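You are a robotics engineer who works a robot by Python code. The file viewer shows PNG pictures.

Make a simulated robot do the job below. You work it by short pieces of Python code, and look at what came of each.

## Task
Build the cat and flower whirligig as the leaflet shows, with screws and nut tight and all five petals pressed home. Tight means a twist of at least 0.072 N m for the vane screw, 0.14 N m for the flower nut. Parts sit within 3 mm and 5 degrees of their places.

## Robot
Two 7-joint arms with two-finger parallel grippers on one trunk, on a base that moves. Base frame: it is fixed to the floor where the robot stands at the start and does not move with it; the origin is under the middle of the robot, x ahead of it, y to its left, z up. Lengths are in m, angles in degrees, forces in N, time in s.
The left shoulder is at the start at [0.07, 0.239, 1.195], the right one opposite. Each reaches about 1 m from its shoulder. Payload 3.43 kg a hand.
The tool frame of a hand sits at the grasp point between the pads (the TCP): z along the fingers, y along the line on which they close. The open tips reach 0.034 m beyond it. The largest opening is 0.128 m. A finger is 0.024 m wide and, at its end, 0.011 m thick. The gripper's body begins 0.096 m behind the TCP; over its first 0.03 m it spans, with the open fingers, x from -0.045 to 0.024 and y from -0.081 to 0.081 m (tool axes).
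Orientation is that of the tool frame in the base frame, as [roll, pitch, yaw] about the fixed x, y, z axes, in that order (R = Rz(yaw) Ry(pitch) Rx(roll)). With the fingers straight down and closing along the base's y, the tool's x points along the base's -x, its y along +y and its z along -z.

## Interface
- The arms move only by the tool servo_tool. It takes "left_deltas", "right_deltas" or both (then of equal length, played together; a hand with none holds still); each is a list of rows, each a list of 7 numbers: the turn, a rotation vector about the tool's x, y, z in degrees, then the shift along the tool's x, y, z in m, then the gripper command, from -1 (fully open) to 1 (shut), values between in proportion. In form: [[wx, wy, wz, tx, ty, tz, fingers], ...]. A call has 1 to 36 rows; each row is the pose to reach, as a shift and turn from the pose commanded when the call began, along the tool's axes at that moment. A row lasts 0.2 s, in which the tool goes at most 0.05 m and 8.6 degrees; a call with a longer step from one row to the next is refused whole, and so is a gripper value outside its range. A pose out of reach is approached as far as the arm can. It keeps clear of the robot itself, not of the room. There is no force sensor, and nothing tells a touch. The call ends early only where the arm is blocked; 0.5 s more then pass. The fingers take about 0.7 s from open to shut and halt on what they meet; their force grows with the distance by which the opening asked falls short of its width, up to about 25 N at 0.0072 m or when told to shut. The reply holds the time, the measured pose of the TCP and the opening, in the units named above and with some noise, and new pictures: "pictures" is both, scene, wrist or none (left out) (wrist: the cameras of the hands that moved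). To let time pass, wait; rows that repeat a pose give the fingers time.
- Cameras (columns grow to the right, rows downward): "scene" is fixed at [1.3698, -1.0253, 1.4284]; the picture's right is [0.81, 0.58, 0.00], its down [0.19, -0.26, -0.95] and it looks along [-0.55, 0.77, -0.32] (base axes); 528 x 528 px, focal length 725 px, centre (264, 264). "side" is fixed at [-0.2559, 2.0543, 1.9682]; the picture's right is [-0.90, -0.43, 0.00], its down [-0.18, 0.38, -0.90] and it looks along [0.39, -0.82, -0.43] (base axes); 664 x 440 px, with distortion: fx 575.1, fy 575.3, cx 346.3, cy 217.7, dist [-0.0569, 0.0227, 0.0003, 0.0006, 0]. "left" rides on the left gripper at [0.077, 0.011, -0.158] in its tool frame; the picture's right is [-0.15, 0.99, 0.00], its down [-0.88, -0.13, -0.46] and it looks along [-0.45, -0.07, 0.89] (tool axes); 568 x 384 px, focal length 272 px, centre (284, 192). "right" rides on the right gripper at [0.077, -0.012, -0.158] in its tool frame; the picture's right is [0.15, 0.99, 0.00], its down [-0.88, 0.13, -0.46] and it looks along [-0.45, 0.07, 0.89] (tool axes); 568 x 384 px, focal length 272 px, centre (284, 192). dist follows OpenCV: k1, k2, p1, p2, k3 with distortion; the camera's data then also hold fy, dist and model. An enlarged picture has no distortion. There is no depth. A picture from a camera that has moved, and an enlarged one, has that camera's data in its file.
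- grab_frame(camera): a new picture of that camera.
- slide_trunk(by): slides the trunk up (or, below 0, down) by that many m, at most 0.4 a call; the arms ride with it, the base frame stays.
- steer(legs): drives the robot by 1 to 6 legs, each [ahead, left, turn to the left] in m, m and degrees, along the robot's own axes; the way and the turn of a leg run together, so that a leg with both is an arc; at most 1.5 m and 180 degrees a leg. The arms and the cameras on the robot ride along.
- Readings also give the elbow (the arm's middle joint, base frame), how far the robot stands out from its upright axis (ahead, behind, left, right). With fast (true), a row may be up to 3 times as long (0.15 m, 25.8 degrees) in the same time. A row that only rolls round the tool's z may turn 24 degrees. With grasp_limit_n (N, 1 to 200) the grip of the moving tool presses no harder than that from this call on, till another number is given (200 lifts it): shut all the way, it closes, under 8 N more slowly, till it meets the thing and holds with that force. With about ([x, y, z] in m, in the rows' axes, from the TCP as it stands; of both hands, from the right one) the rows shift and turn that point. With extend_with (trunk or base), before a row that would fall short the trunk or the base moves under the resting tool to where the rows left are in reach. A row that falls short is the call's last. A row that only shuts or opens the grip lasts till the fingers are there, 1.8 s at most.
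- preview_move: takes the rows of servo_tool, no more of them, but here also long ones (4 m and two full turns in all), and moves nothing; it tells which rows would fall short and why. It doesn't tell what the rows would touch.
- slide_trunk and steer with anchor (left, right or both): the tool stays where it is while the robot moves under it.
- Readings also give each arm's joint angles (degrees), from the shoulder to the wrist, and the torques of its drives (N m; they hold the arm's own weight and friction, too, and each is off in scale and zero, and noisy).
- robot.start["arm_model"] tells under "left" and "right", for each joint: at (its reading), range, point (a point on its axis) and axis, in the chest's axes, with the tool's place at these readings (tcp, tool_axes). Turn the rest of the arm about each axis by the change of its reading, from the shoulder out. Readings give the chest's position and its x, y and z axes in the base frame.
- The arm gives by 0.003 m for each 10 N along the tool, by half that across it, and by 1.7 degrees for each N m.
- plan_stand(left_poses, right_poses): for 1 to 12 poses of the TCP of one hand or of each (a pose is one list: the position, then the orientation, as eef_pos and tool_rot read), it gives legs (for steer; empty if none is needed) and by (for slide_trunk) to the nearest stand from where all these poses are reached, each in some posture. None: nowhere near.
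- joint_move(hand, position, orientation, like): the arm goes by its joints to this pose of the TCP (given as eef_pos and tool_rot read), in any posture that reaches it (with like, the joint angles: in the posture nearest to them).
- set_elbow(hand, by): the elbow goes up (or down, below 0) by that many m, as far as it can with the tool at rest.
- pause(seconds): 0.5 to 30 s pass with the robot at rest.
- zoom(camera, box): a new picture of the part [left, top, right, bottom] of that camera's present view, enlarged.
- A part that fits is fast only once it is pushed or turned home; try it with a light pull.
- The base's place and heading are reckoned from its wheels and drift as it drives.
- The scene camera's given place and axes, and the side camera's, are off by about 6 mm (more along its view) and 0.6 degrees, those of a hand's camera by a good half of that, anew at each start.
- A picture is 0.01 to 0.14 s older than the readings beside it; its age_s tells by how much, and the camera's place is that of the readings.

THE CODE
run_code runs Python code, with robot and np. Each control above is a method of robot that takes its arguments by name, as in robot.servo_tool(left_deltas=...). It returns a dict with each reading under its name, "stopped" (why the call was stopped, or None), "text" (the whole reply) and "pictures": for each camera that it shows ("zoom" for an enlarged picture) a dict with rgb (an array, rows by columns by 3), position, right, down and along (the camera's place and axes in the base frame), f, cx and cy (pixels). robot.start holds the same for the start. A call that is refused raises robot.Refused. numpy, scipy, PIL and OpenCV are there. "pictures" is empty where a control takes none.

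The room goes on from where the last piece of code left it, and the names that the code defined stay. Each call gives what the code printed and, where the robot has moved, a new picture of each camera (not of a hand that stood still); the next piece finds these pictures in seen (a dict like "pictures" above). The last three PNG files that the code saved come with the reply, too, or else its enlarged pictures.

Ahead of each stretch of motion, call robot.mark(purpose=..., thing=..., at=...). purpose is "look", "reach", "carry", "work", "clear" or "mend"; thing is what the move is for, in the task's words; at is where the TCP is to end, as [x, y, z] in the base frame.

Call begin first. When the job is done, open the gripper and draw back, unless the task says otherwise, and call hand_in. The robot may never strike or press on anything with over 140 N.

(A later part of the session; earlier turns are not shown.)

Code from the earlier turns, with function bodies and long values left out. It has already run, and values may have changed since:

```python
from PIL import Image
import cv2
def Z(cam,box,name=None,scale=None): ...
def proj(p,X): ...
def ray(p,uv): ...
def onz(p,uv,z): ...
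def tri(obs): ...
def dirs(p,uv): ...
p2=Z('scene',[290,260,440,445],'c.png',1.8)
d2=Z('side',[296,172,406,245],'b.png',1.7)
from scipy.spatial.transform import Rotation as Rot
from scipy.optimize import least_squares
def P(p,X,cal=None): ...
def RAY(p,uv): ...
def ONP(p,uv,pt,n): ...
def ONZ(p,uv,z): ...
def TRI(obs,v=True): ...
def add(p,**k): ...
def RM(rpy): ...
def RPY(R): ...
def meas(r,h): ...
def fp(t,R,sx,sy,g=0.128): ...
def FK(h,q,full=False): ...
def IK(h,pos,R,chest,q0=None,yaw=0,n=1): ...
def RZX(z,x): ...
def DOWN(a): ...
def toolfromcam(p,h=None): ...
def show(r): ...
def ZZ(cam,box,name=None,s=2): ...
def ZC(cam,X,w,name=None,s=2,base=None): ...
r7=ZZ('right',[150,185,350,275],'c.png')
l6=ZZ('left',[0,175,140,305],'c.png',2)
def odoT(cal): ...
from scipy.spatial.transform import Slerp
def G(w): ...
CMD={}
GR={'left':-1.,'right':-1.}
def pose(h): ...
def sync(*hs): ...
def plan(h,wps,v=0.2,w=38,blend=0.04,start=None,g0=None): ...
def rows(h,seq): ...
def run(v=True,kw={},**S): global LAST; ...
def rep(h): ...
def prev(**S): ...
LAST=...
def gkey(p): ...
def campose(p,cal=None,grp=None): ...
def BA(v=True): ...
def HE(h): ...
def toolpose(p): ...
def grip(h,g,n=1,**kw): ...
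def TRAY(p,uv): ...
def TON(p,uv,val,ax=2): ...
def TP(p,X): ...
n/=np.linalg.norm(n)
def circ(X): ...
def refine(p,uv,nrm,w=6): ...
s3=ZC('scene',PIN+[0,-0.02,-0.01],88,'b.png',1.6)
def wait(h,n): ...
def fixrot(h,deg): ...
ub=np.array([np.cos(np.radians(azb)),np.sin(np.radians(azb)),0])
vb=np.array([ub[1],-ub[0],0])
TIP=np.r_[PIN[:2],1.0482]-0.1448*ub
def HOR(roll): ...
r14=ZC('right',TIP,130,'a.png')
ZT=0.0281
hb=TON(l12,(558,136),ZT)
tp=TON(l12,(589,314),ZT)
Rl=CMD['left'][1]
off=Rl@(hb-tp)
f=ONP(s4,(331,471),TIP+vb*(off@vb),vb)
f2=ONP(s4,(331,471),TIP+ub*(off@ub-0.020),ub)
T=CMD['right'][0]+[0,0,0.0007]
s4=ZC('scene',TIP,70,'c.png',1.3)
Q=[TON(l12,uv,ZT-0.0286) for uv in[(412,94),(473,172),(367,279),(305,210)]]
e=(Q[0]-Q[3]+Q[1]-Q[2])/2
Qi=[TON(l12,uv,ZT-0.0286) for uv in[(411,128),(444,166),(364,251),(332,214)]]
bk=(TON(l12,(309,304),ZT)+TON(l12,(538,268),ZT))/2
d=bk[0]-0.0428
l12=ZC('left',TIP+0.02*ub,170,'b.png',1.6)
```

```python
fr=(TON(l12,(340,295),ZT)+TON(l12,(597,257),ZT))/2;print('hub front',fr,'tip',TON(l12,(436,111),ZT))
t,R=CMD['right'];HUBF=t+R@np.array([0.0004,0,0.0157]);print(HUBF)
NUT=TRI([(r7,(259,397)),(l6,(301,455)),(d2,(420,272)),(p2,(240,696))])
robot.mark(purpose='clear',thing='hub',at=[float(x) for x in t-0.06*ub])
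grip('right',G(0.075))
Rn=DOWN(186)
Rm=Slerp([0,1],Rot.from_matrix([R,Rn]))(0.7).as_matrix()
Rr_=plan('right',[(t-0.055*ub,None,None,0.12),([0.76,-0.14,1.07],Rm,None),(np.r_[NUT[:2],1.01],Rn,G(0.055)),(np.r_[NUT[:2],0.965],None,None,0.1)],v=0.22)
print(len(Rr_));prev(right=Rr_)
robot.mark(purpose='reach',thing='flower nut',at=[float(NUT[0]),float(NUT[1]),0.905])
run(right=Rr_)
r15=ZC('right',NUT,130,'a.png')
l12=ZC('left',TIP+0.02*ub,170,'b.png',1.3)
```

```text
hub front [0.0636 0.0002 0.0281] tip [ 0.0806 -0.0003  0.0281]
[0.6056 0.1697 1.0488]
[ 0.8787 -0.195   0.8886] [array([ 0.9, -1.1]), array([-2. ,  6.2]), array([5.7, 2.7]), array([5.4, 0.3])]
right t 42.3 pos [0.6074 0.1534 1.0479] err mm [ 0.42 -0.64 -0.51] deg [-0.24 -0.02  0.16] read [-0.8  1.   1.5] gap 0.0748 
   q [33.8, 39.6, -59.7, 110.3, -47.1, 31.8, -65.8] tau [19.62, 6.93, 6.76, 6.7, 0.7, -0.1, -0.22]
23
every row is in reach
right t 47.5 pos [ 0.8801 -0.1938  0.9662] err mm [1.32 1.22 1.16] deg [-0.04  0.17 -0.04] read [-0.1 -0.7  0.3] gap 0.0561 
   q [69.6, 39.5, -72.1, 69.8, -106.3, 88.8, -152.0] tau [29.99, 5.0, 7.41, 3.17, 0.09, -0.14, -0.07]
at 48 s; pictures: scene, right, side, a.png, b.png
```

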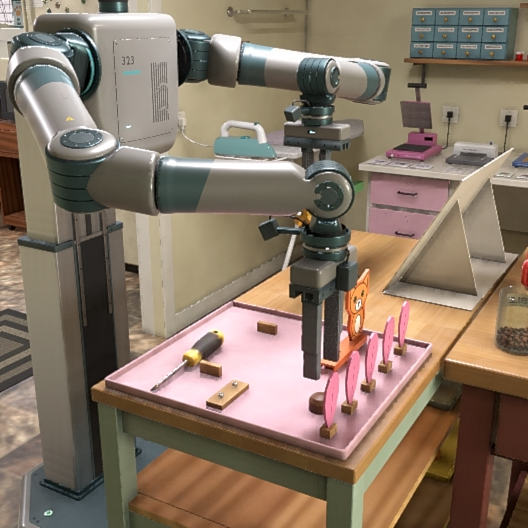

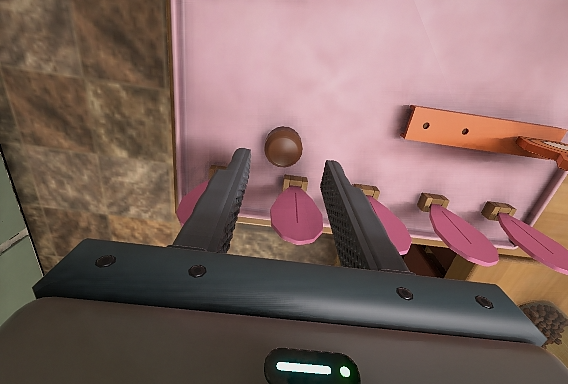

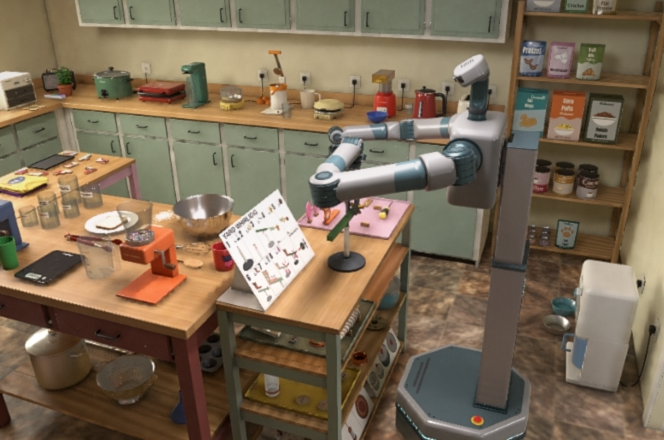

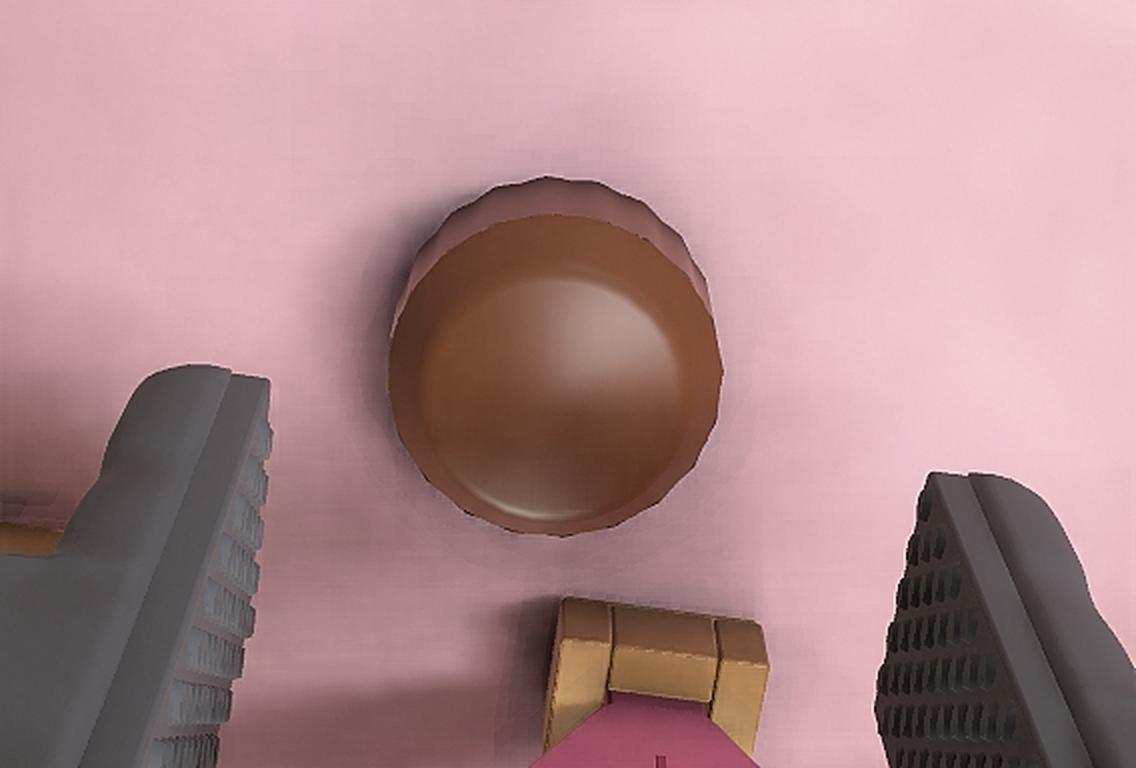

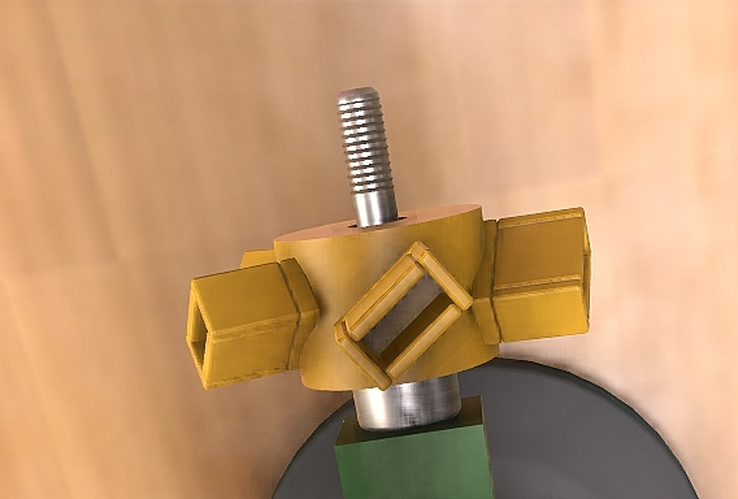

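```python
t,R=CMD['right'];zf=t[2]+0.0005-0.866
cb=circ([TON(r15,uv,zf) for uv in[(548,177),(598,182),(645,201),(685,237),(708,280),(497,187),(452,214),(420,255)]]);print(cb)
for hh in(0.013,0.015,0.017):
    print(hh,circ([TON(r15,uv,zf-hh) for uv in[(389,388),(723,372),(562,537),(552,213),(400,438),(694,465),(717,321),(427,483),(467,516),(659,504),(613,527),(514,534),(392,337)]]))
print('scene heights',[ONP(p2,uv,NUT+[0.0095,-0.0135,0],n)[2] for uv in[(240,795),(240,753)]])
```

```text
(array([-0.0007, -0.002 ]), np.float64(0.01792227746719432), np.float64(7.37334399492281e-05))
0.013 (array([-0.0018, -0.0021]), np.float64(0.01823292746984957), np.float64(0.0001464757322010336))
0.015 (array([-0.0012, -0.0022]), np.float64(0.018084926539590644), np.float64(0.00014528675447587165))
0.017 (array([-0.0005, -0.0023]), np.float64(0.017936925609331727), np.float64(0.0001440977767507136))
scene heights [np.float64(0.8657643282667417), np.float64(0.8794623358795255)]
at 48 s; pictures: none, as the robot has not moved
```

```python
Tn=t+R@np.array([-0.0007,-0.0021,zf-0.037])
run(right=plan('right',[(Tn+[0,0,0.025],None,G(0.05)),(Tn,None,None,0.06)],v=0.1))
grip('right',1)
r16=ZC('right',NUT,130,'a.png',1.6)
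Rh=HOR(-75)
TIPR=HUBF-0.017*ub
T=TIPR-0.010*ub-0.037*ub
Rm=Slerp([0,1],Rot.from_matrix([R,Rh]))(0.3).as_matrix()
Rr_=plan('right',[(Tn+[0,0,0.05],None,None,0.12),([0.80,-0.14,1.02],Rm,None),(T-0.04*ub,Rh,None),(T,None,None,0.07)],v=0.22)
print(len(Rr_));prev(right=Rr_)
```

```text
right t 49.7 pos [ 0.8805 -0.1967  0.9016] err mm [ 0.85  0.3  -0.89] deg [-0.1  -0.18  0.08] read [ 1.7 -0.1  0.5] gap 0.0499 
   q [65.4, 37.7, -73.4, 65.0, -108.2, 82.6, -154.2] tau [29.02, 6.57, 6.95, 3.87, -0.06, -0.08, -0.08]
right t 50.5 pos [ 0.8804 -0.197   0.9014] err mm [ 0.73 -0.04 -1.14] deg [-0.08 -0.14  0.07] read [ 1.5 -0.1  0.6] gap 0.0346 
   q [65.4, 37.7, -73.4, 65.0, -108.1, 82.5, -154.3] tau [29.43, 6.06, 6.45, 2.88, 0.07, 0.0, -0.24]
18
every row is in reach
at 51 s; pictures: scene, right, side, a.png
```

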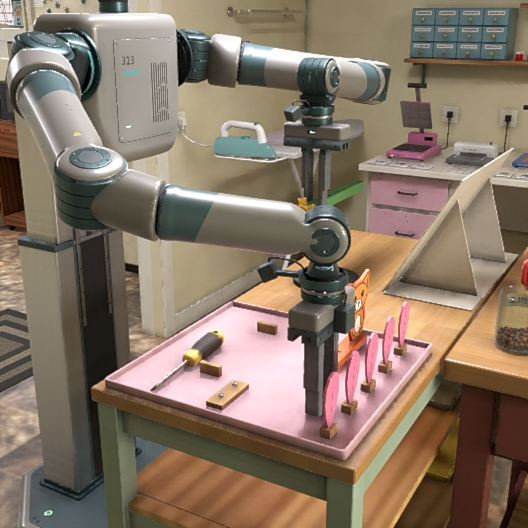

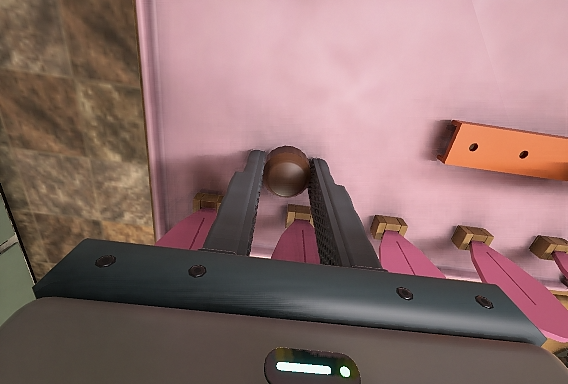

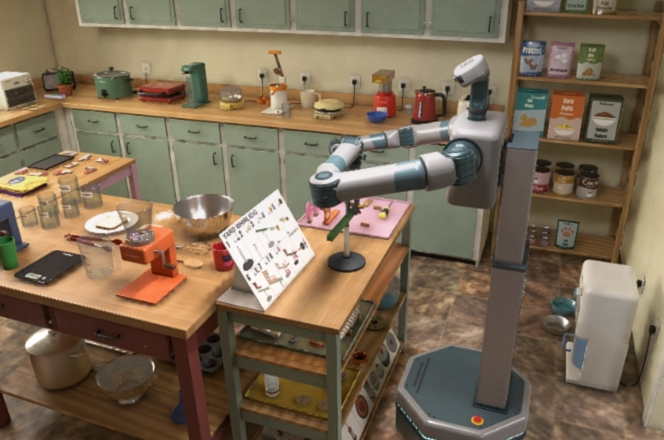

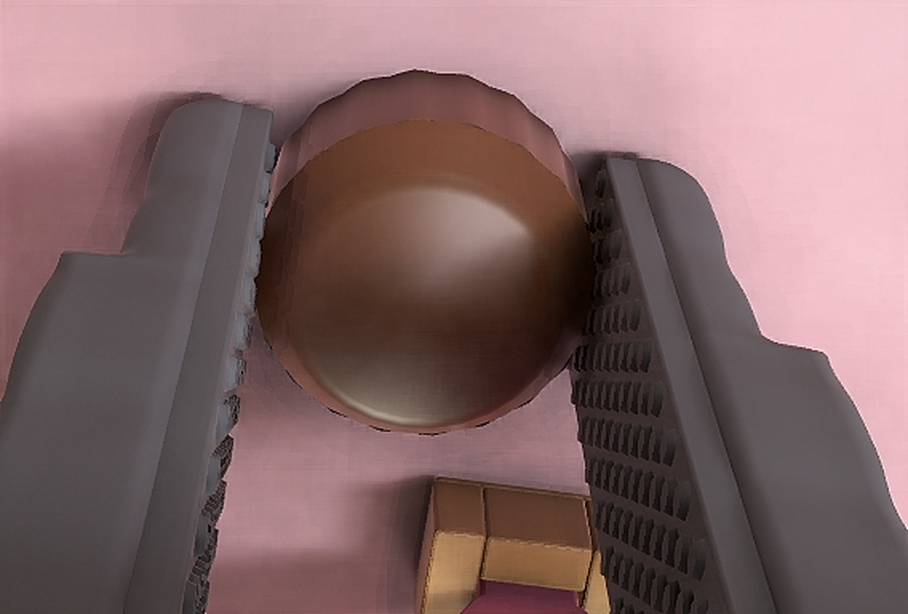

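```python
print(circ([TON(r16,uv,0.0365) for uv in[(418,69),(467,74),(514,94),(551,129),(367,80),(321,106),(289,148)]]))
robot.mark(purpose='carry',thing='flower nut',at=[float(x) for x in T])
run(right=Rr_)
r17=ZC('right',TIP,140,'a.png',1.6)
l13=ZC('left',TIP,170,'b.png')
s5=ZC('scene',TIP,70,'c.png',1.5)
```

```text
(array([ 0.0013, -0.0001]), np.float64(0.01698612569694173), np.float64(5.4338933975603576e-05))
right t 55.2 pos [0.6114 0.1038 1.0498] err mm [-0.23 -2.18  0.96] deg [-0.08 -0.03  0.08] read [-1.4 -0.  -0.2] gap 0.0346 
   q [24.0, 40.4, -44.6, 110.4, -52.5, 42.8, -154.7] tau [17.64, 9.94, 6.99, 7.24, 0.96, -0.26, -0.2]
at 55 s; pictures: scene, right, side, a.png, b.png, c.png
```

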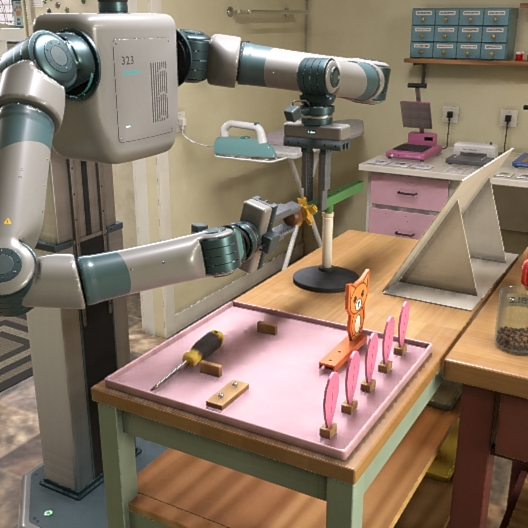

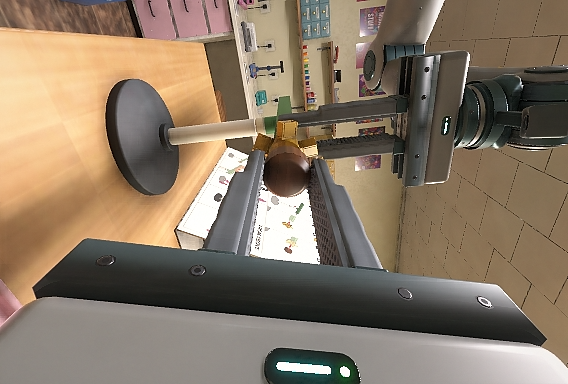

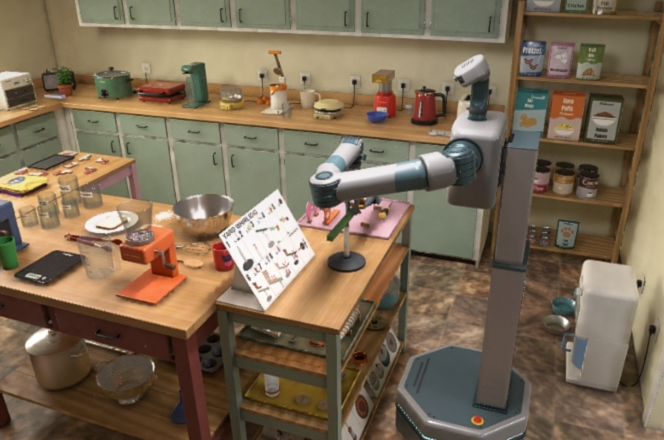

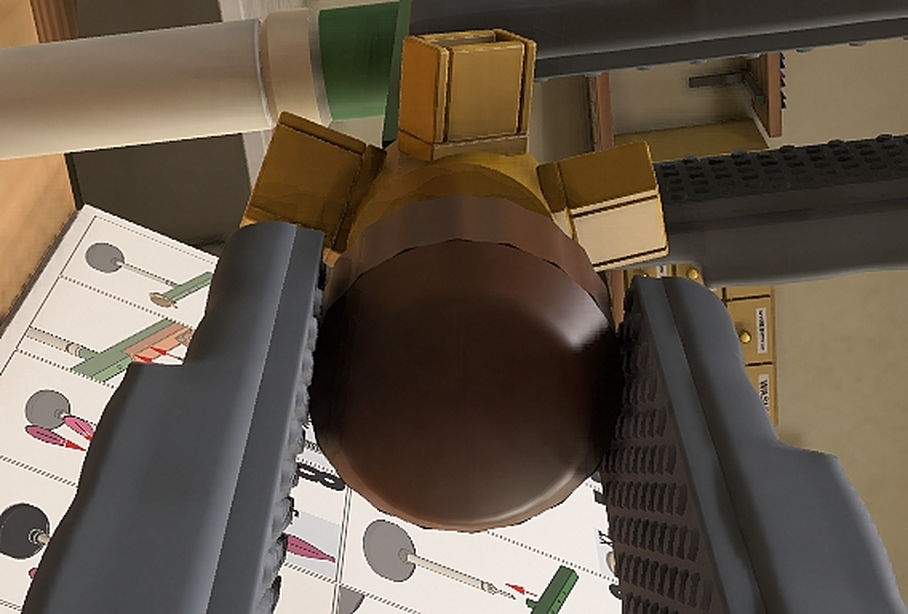

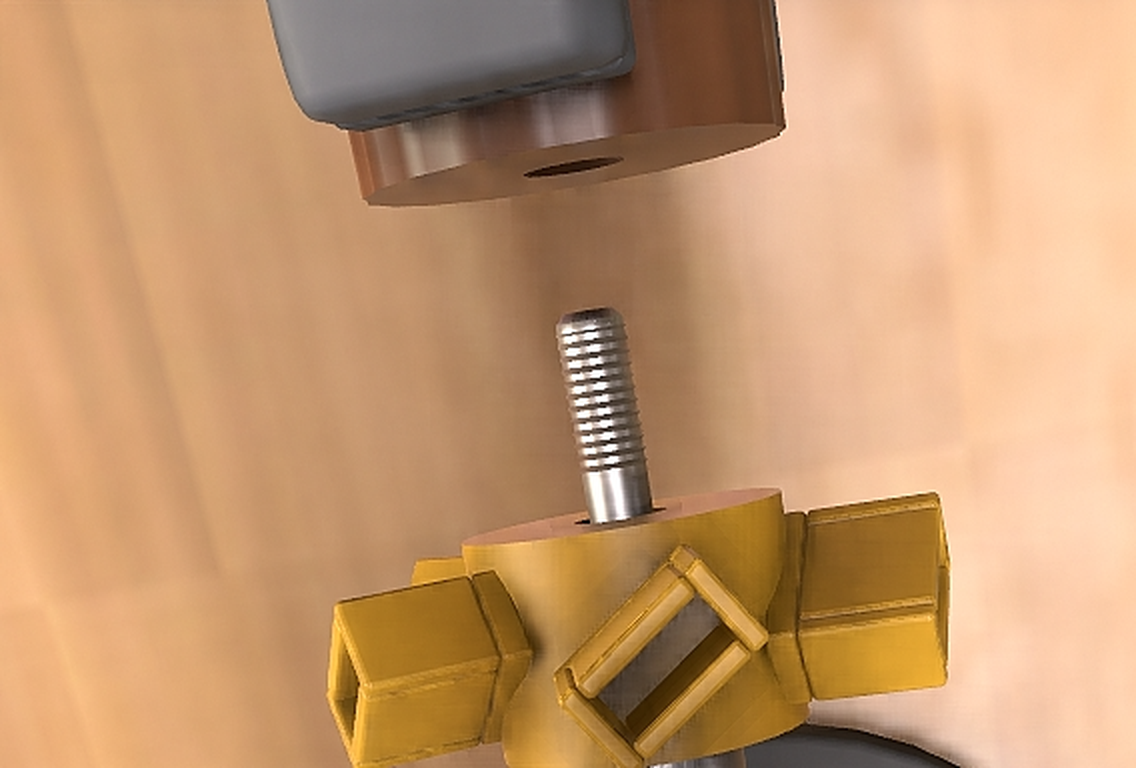

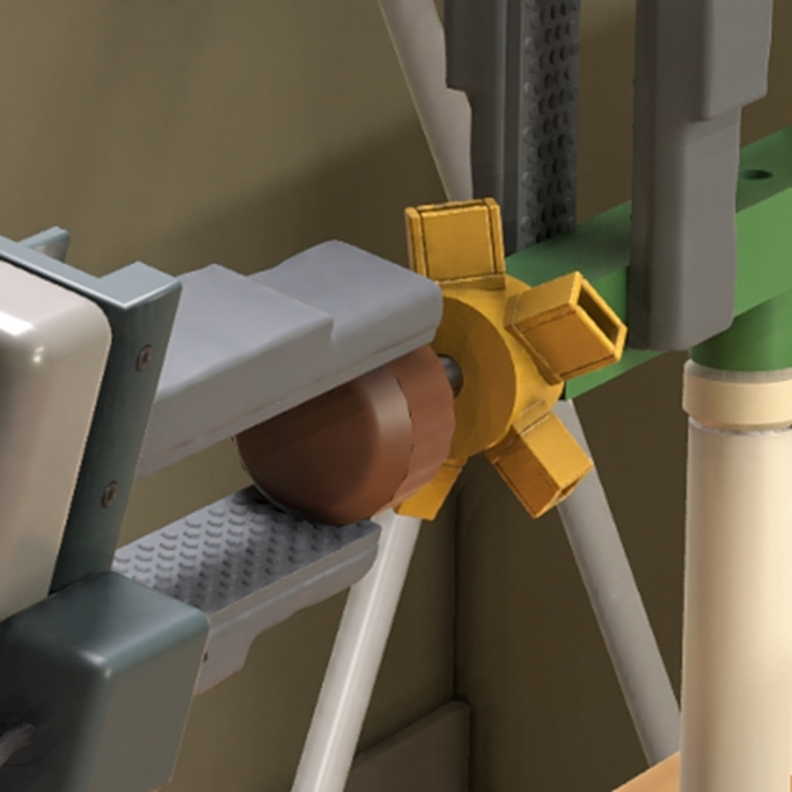

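```python
nb=TON(l13,(573,167),ZT);tp=TON(l13,(589,314),ZT);print(nb,tp,np.linalg.norm(TON(l13,(365,201),ZT)-TON(l13,(785,128),ZT)),(TON(l13,(365,201),ZT)+TON(l13,(785,128),ZT))/2)
zh=0.0365+nb[0]-0.0636
E=[refine(r17,e,np.array(e)-[466,275],6) for e in[(465,166),(430,172),(400,190),(498,171),(527,187)]]
print(circ([TON(r17,e,zh) for e in E]))
Eh=np.array([TON(r17,e,zh)[:2] for e in E]);s=least_squares(lambda c:np.linalg.norm(Eh-c,axis=1)-0.0148,[0,0]);print('hub centre',s.x)
En=np.array([TON(r17,refine(r17,e,np.array(e)-[468,340],5),0.0365)[:2] for e in[(465,196),(425,201),(385,221),(510,200),(548,218),(577,243),(352,252)]]);print(circ(En),least_squares(lambda c:np.linalg.norm(En-c,axis=1)-0.0178,[0,0]).x)
for rw in ([[0,0,22*i,0,0,0.0001*i,1] for i in range(1,15)],[[0,0,22*i,0.0001*i,0,0.0001*i,1] for i in range(1,15)]):
    try: print(robot.preview_move(right_deltas=rw)['text'])
    except robot.Refused as e: print('refused',e)
```

```text
[0.0914 0.0007 0.0281] [0.0804 0.     0.0281] 0.03618742994264563 [0.0916 0.0008 0.0281]
(array([0.0024, 0.0003]), np.float64(0.011006720611914432), np.float64(7.661698362735884e-05))
hub centre [-0.0017  0.0012]
(array([0.0003, 0.0001]), np.float64(0.01780580973915241), np.float64(9.18938426711888e-05)) [0.0003 0.0001]
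every row is in reach
every row is in reach
at 55 s; pictures: scene, side
```

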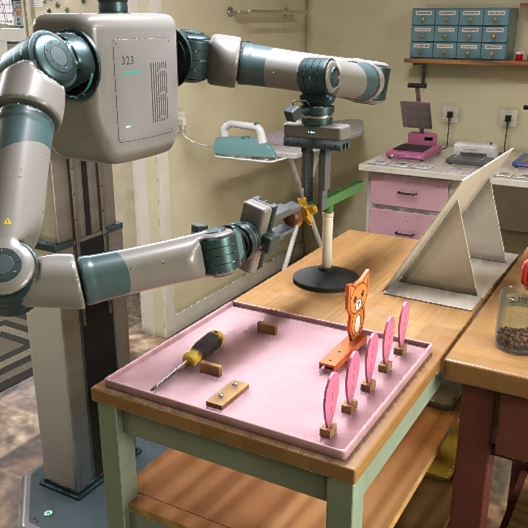

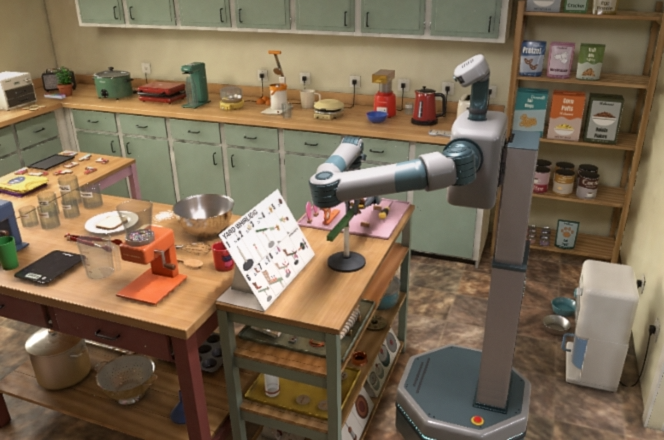

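```python
def ring(c,ax,r,n=48):
    ax=np.array(ax,float);a=np.cross(ax,[0.3,0.5,0.81]);a/=np.linalg.norm(a);b=np.cross(ax,a);th=np.linspace(0,2*np.pi,n)
    return np.array(c)+r*(np.cos(th)[:,None]*a+np.sin(th)[:,None]*b)
def over(p,pts,name,crop=None,k=1):
    s=p['s']*k;im=np.array(Image.fromarray(p['rgb']).resize((int(p['rgb'].shape[1]*s),int(p['rgb'].shape[0]*s)),Image.LANCZOS))
    for i,uv in enumerate(pts):
        for u in np.atleast_2d(uv): cv2.circle(im,(int(u[0]*k*8),int(u[1]*k*8)),10,[(0,255,0),(0,255,255),(255,0,255),(255,255,0)][i%4],-1,cv2.LINE_AA,3)
    if crop: im=im[int(crop[1]*k):int(crop[3]*k),int(crop[0]*k):int(crop[2]*k)]
    Image.fromarray(im).save(name)
ez=[0,0,1]
over(r17,[TP(r17,ring([-0.0004,0,zh],ez,0.0148)),TP(r17,ring([-0.0004,0,zh+0.02],ez,0.0148)),TP(r17,ring([0.0003,0.0001,0.0365],ez,0.0178))],'a.png',(300,90,640,320),3)
A0=TIP+[0,0,0.0009]
over(s5,[P(s5,ring(A0+0.017*ub,ub,0.0148)),P(s5,ring(A0-0.011*ub-0.0007*vb,ub,0.0178)),P(s5,ring(A0-0.026*ub-0.0007*vb,ub,0.0178))],'b.png',(200,260,600,560),2.4)
```

```text
at 55 s; pictures: a.png, b.png
```

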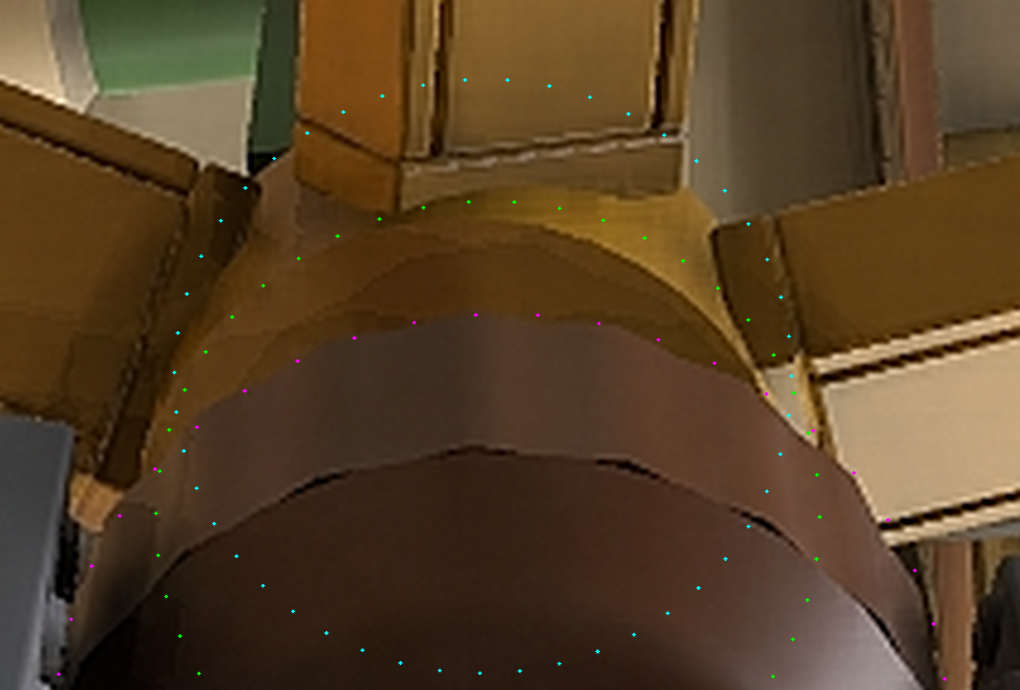

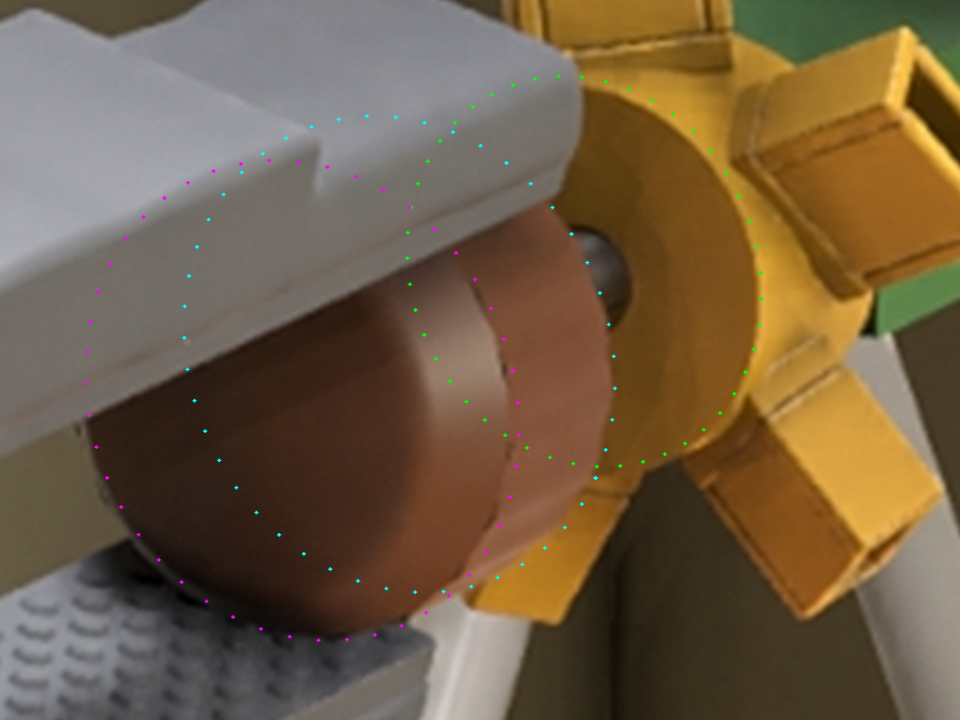

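```python
T=CMD['right'][0]+0.0008*vb+[0,0,-0.0005]
robot.mark(purpose='work',thing='flower nut',at=[float(x) for x in T+0.014*ub])
run(right=plan('right',[(T+0.007*ub,None,None),(T+0.013*ub,None,None,0.015)],v=0.03))
def nutx(p,name=None):
    # brown/not-brown edge of the nut's face along the axle's line in the left camera
    xs=np.arange(0.062,0.095,0.00005);im=cv2.GaussianBlur(p['rgb'].astype(np.float32),(0,0),0.7)
    uv=TP(p,np.c_[xs,0*xs,0*xs+ZT-0.003])/p['s']
    return xs,cv2.remap(im,uv[:,:1].astype(np.float32),uv[:,1:].astype(np.float32),cv2.INTER_LINEAR)[:,0]
LB=[int(x) for x in(185,10,335,111)]
la=ZZ('left',LB,'a.png',1.6)
def roll(h,deg,adv=0,step=22,g=None):
    t,R=CMD[h];n=int(np.ceil(abs(deg)/step));g=GR[h] if g is None else g
    return [(t+R[:,2]*adv*i/n,R@Rot.from_euler('z',deg*i/n,degrees=True).as_matrix(),g) for i in range(1,n+1)]
def rows(h,seq):
    t,R=CMD[h];out=[];prevv=np.zeros(3)
    for p,Q,g in seq:
        v=np.degrees(Rot.from_matrix(R.T@Q).as_rotvec());a=np.linalg.norm(v)
        if a>1e-6:
            c=[v*(1+360*k/a) for k in(-1,0,1)];v=min(c,key=lambda w:np.linalg.norm(w-prevv))
        prevv=v;out.append([*map(float,np.round(v,6)),*map(float,np.round(R.T@(p-t),7)),float(np.clip(g,-1,1))])
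    return out
try:
    run(right=roll('right',315,0.001))
except robot.Refused as e: print('refused',e)
lb=ZZ('left',LB,'b.png',1.6)
```

```text
right t 56.5 pos [0.6107 0.1185 1.0474] err mm [-0.57 -0.46 -0.91] deg [-0.13 -0.08  0.04] read [ 1.  -0.5  0.1] gap 0.0346 
   q [24.8, 38.9, -45.8, 110.1, -54.0, 41.8, -153.7] tau [17.65, 7.87, 6.21, 6.62, 0.78, -0.43, -0.08]
right t 61.2 pos [0.6098 0.119  1.0486] err mm [-1.3  -0.98  0.25] deg [-0.14 -0.21 -0.17] read [ 0.3  0.6 -0.4] gap 0.0346 
   q [78.0, 43.3, -122.5, 110.4, 43.4, 35.1, 76.5] tau [23.87, 3.25, 8.8, 4.22, 0.51, 1.2, -0.17]
at 62 s; pictures: scene, right, side, a.png, b.png
```

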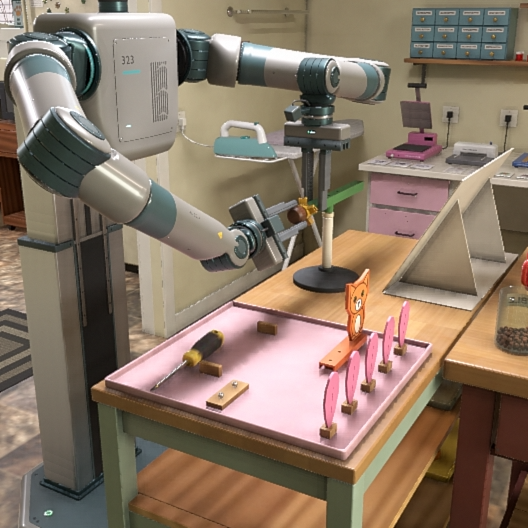

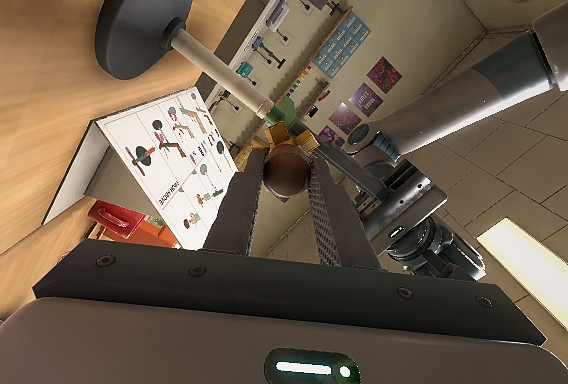

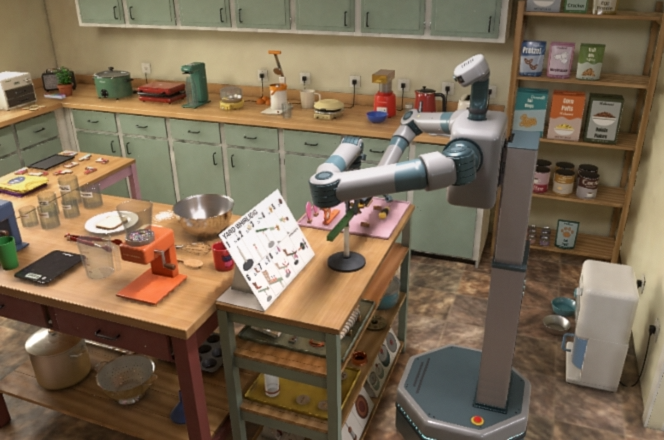

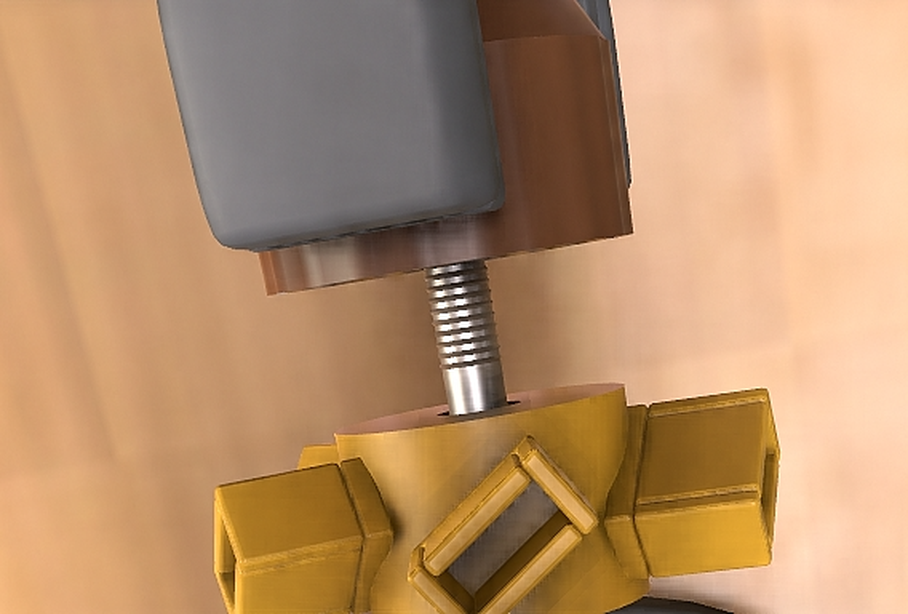

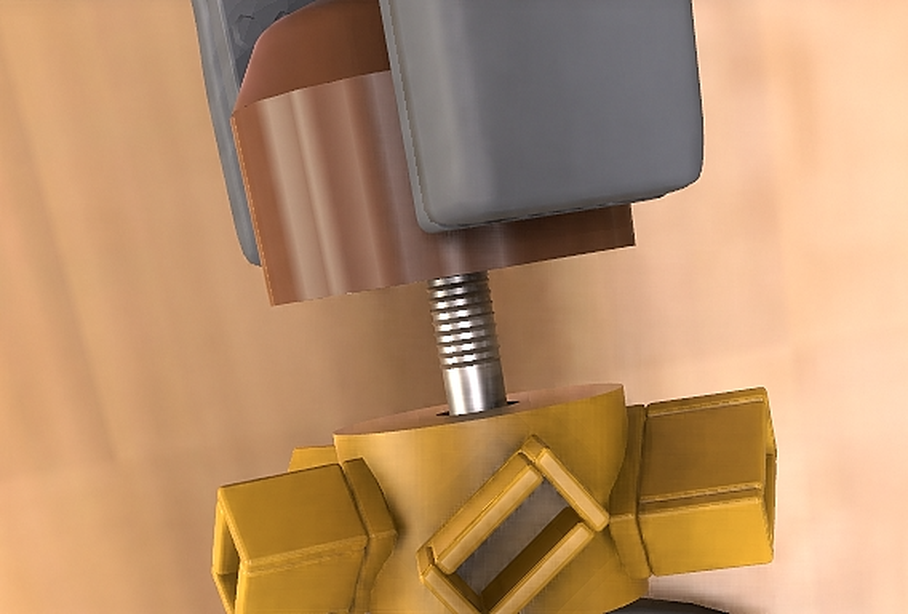

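```python
def nutface(p):
    # first row (from the hub's side) where the nut's dark face edge lies, on lines either side of the axle
    im=cv2.GaussianBlur(p['rgb'].astype(np.float32),(0,0),0.7);out=[]
    xs=np.arange(0.0655,0.092,0.00005)
    for y in(-0.012,-0.008,0.008,0.012):
        uv=TP(p,np.c_[xs,0*xs+y,0*xs+ZT])/p['s']
        v=cv2.remap(im,uv[:,:1].astype(np.float32),uv[:,1:].astype(np.float32),cv2.INTER_LINEAR)[:,0].sum(1)
        g=-np.gradient(v);out.append(xs[np.argmax(g>0.6*g.max())])
    return np.round(np.array(out)*1000,2)
print(nutface(la),nutface(lb))
run(right=roll('right',80,0.003,step=12))
lb=ZZ('left',LB,'b.png',1.6);print(nutface(lb))
```

```text
[76.85 76.85 76.9  77.  ] [73.25 75.85 76.05 76.05]
right t 64.3 pos [0.6114 0.1237 1.0497] err mm [0.58 0.74 1.43] deg [-0.17 -0.39  0.31] read [-0.  -0.  -2.2] gap 0.0346 
   q [84.5, 39.1, -132.4, 110.2, 53.4, 40.6, 148.5] tau [24.6, 1.28, 7.0, 3.23, 0.46, 1.15, -0.16]
[75.75 72.1  72.2  72.3 ]
at 65 s; pictures: scene, right, side, b.png
```

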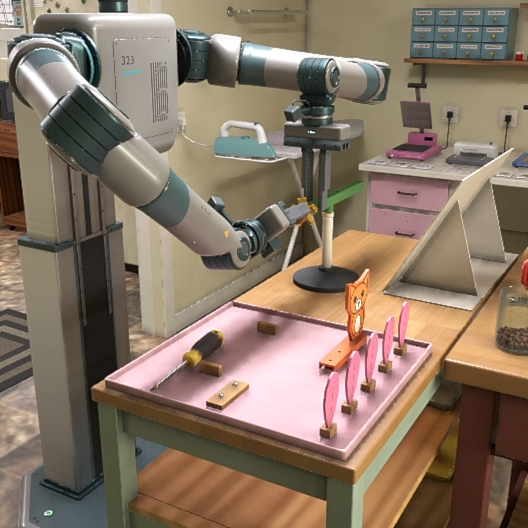

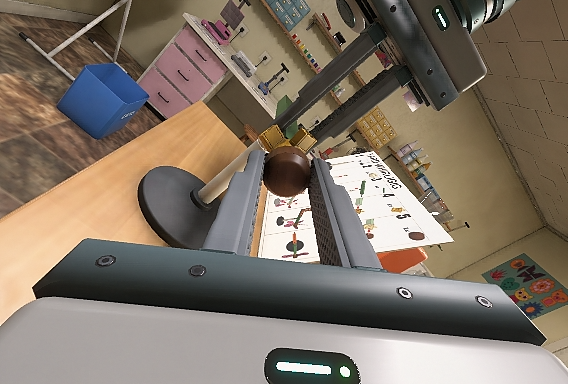

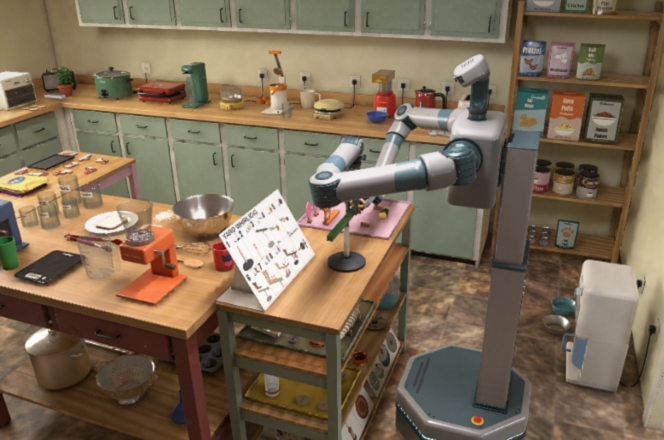

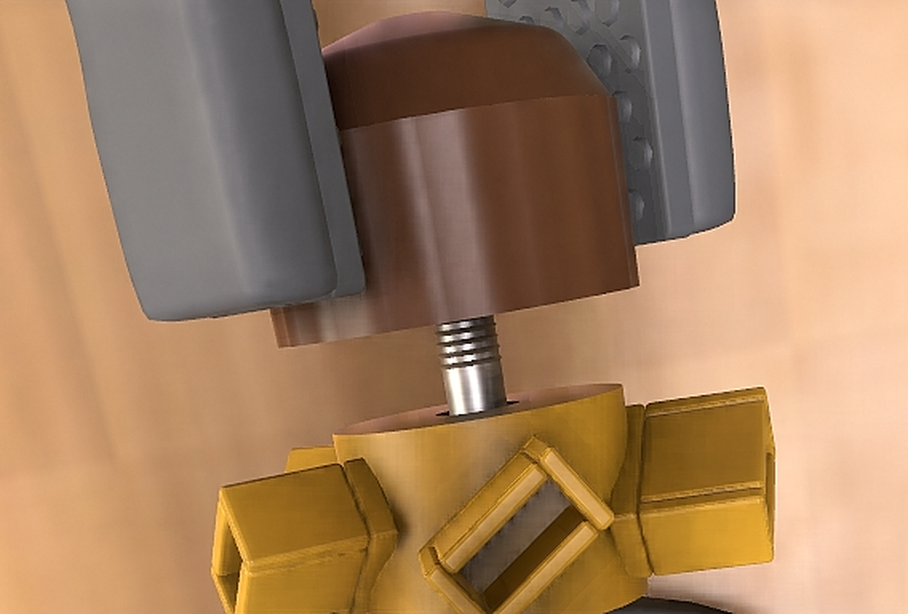

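```python
run(right=roll('right',-390,0.004))
lb=ZZ('left',LB,'b.png',1.6);print(nutface(lb))
```

```text
right t 69.0 pos [0.6107 0.1254 1.0485] err mm [ 0.17 -1.52  0.19] deg [0.07 0.15 0.09] read [ 0.3  1.6 -0.5] gap 0.0342 
   q [21.4, 34.9, -40.0, 110.0, -60.5, 45.8, -143.7] tau [18.76, 7.79, 7.35, 7.88, 0.75, -1.07, -0.37]
[73.   68.6  68.75 68.9 ]
at 69 s; pictures: scene, right, side, b.png
```

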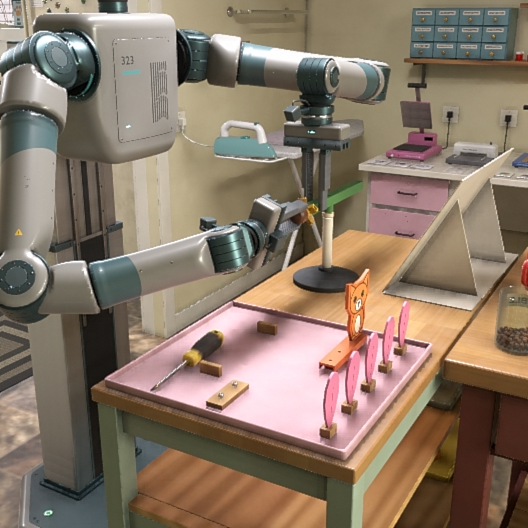

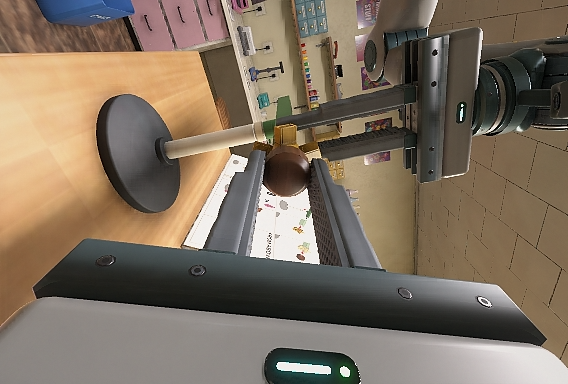

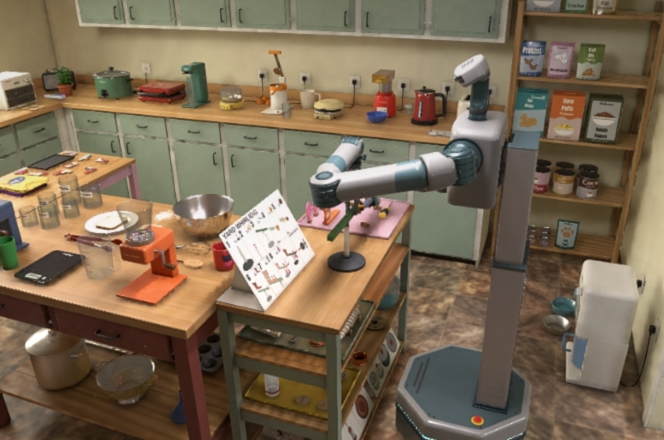

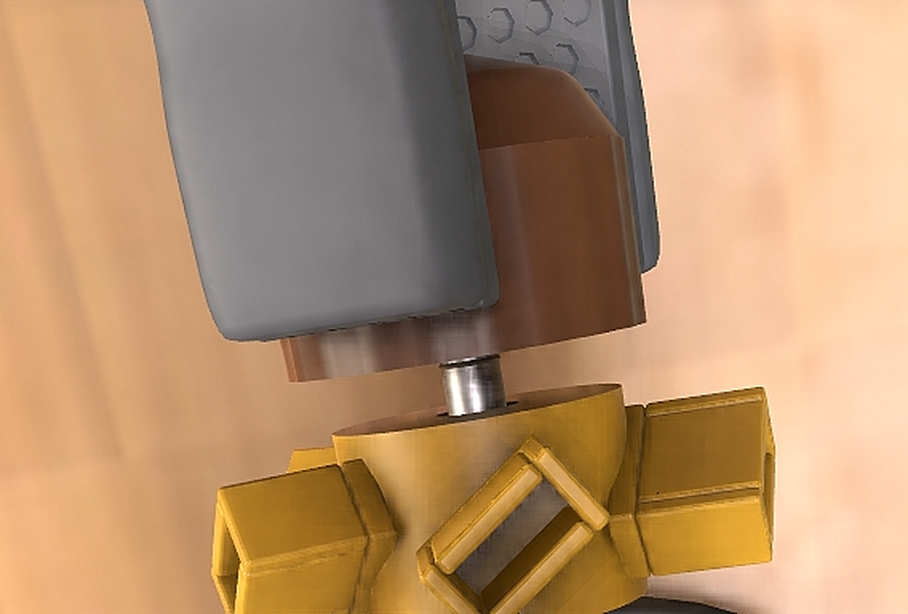

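```python
t,R=CMD['right']
run(right=plan('right',[(t+0.002*ub,None,None)],v=0.01))
lb=ZZ('left',LB,'b.png',1.4);print(nutface(lb))
print(LAST['left_joint torques'])
```

```text
right t 69.6 pos [0.6096 0.1263 1.0488] err mm [-0.66 -2.65  0.47] deg [-0.04  0.24 -0.19] read [ 1.   0.7 -0.8] gap 0.034 
   q [21.4, 35.0, -40.0, 110.2, -60.7, 45.5, -143.5] tau [18.95, 5.81, 5.51, 9.13, 0.95, -0.9, -0.53]
[73.   68.6  68.75 68.9 ]
[21.22, 1.23, 9.27, 1.05, 0.14, -0.73, -0.32]
at 70 s; pictures: scene, side, b.png
```

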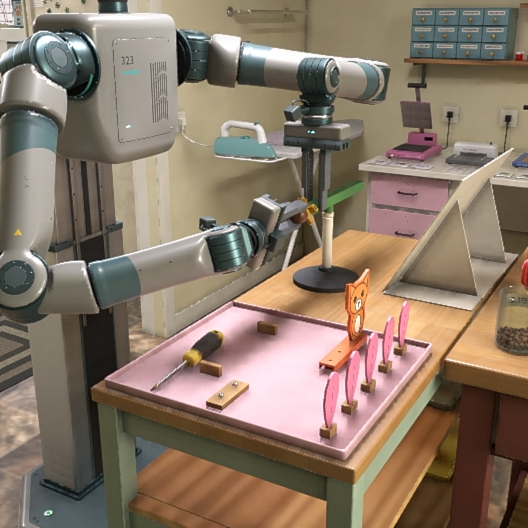

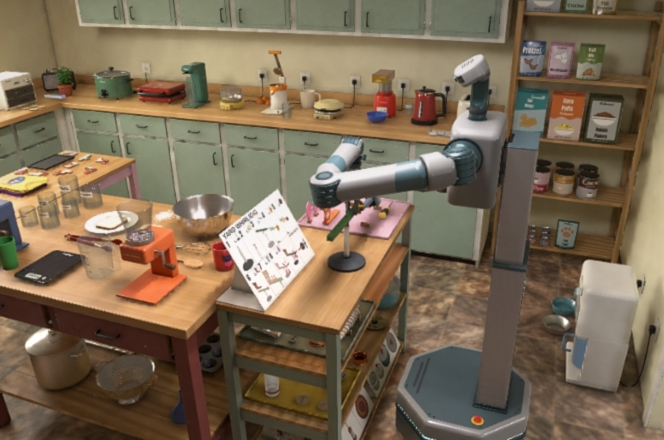

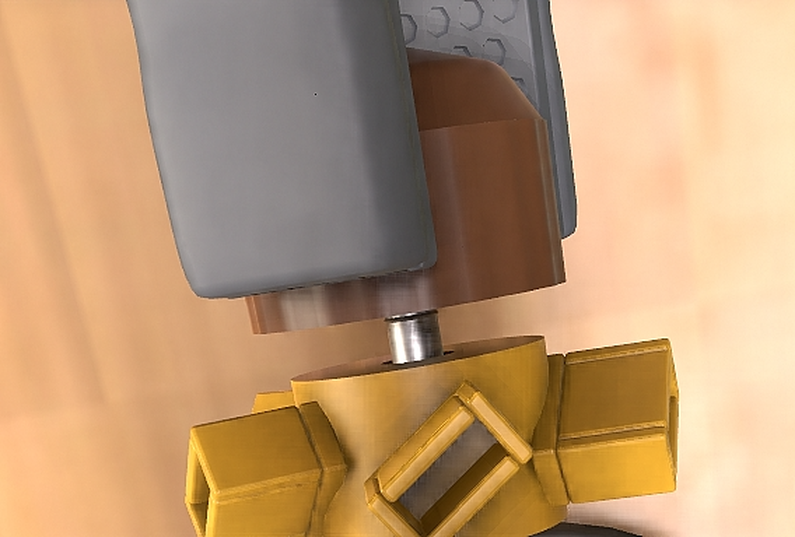

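```python
run(right=roll('right',60,-0.0005,step=15))
lb=ZZ('left',LB,'a.png',1.4);print(nutface(lb),LAST['left_joint torques'])
if LAST['right_joint torques'][6]<0.05:
    run(right=roll('right',300,0.0005))
    lb=ZZ('left',LB,'b.png',1.4);print(nutface(lb),LAST['left_joint torques'])
```

```text
right t 71.3 pos [0.6094 0.1261 1.0482] err mm [-0.99 -2.34 -0.1 ] deg [-0.14 -0.18  0.14] read [1.6 1.2 0.1] gap 0.034 
   q [29.0, 40.6, -52.5, 110.2, -49.1, 37.3, -92.6] tau [20.0, 7.45, 7.4, 7.98, 1.26, -0.74, -0.1]
[85.85 85.95 68.6  68.65] [21.17, 1.57, 9.34, 1.37, 0.09, -0.56, -0.24]
right t 75.4 pos [0.6101 0.1266 1.0464] err mm [-0.22 -2.34 -1.93] deg [-0.09 -0.18  0.01] read [-0.7  1.   1.5] gap 0.034 
   q [79.3, 41.7, -124.3, 110.3, 46.6, 35.7, 123.9] tau [24.97, 0.6, 8.54, 3.44, 0.7, 1.06, -0.16]
[71.85 67.45 67.6  67.75] [21.88, 0.45, 8.93, 1.33, 0.08, -0.66, -0.31]
at 76 s; pictures: scene, side, a.png, b.png
```

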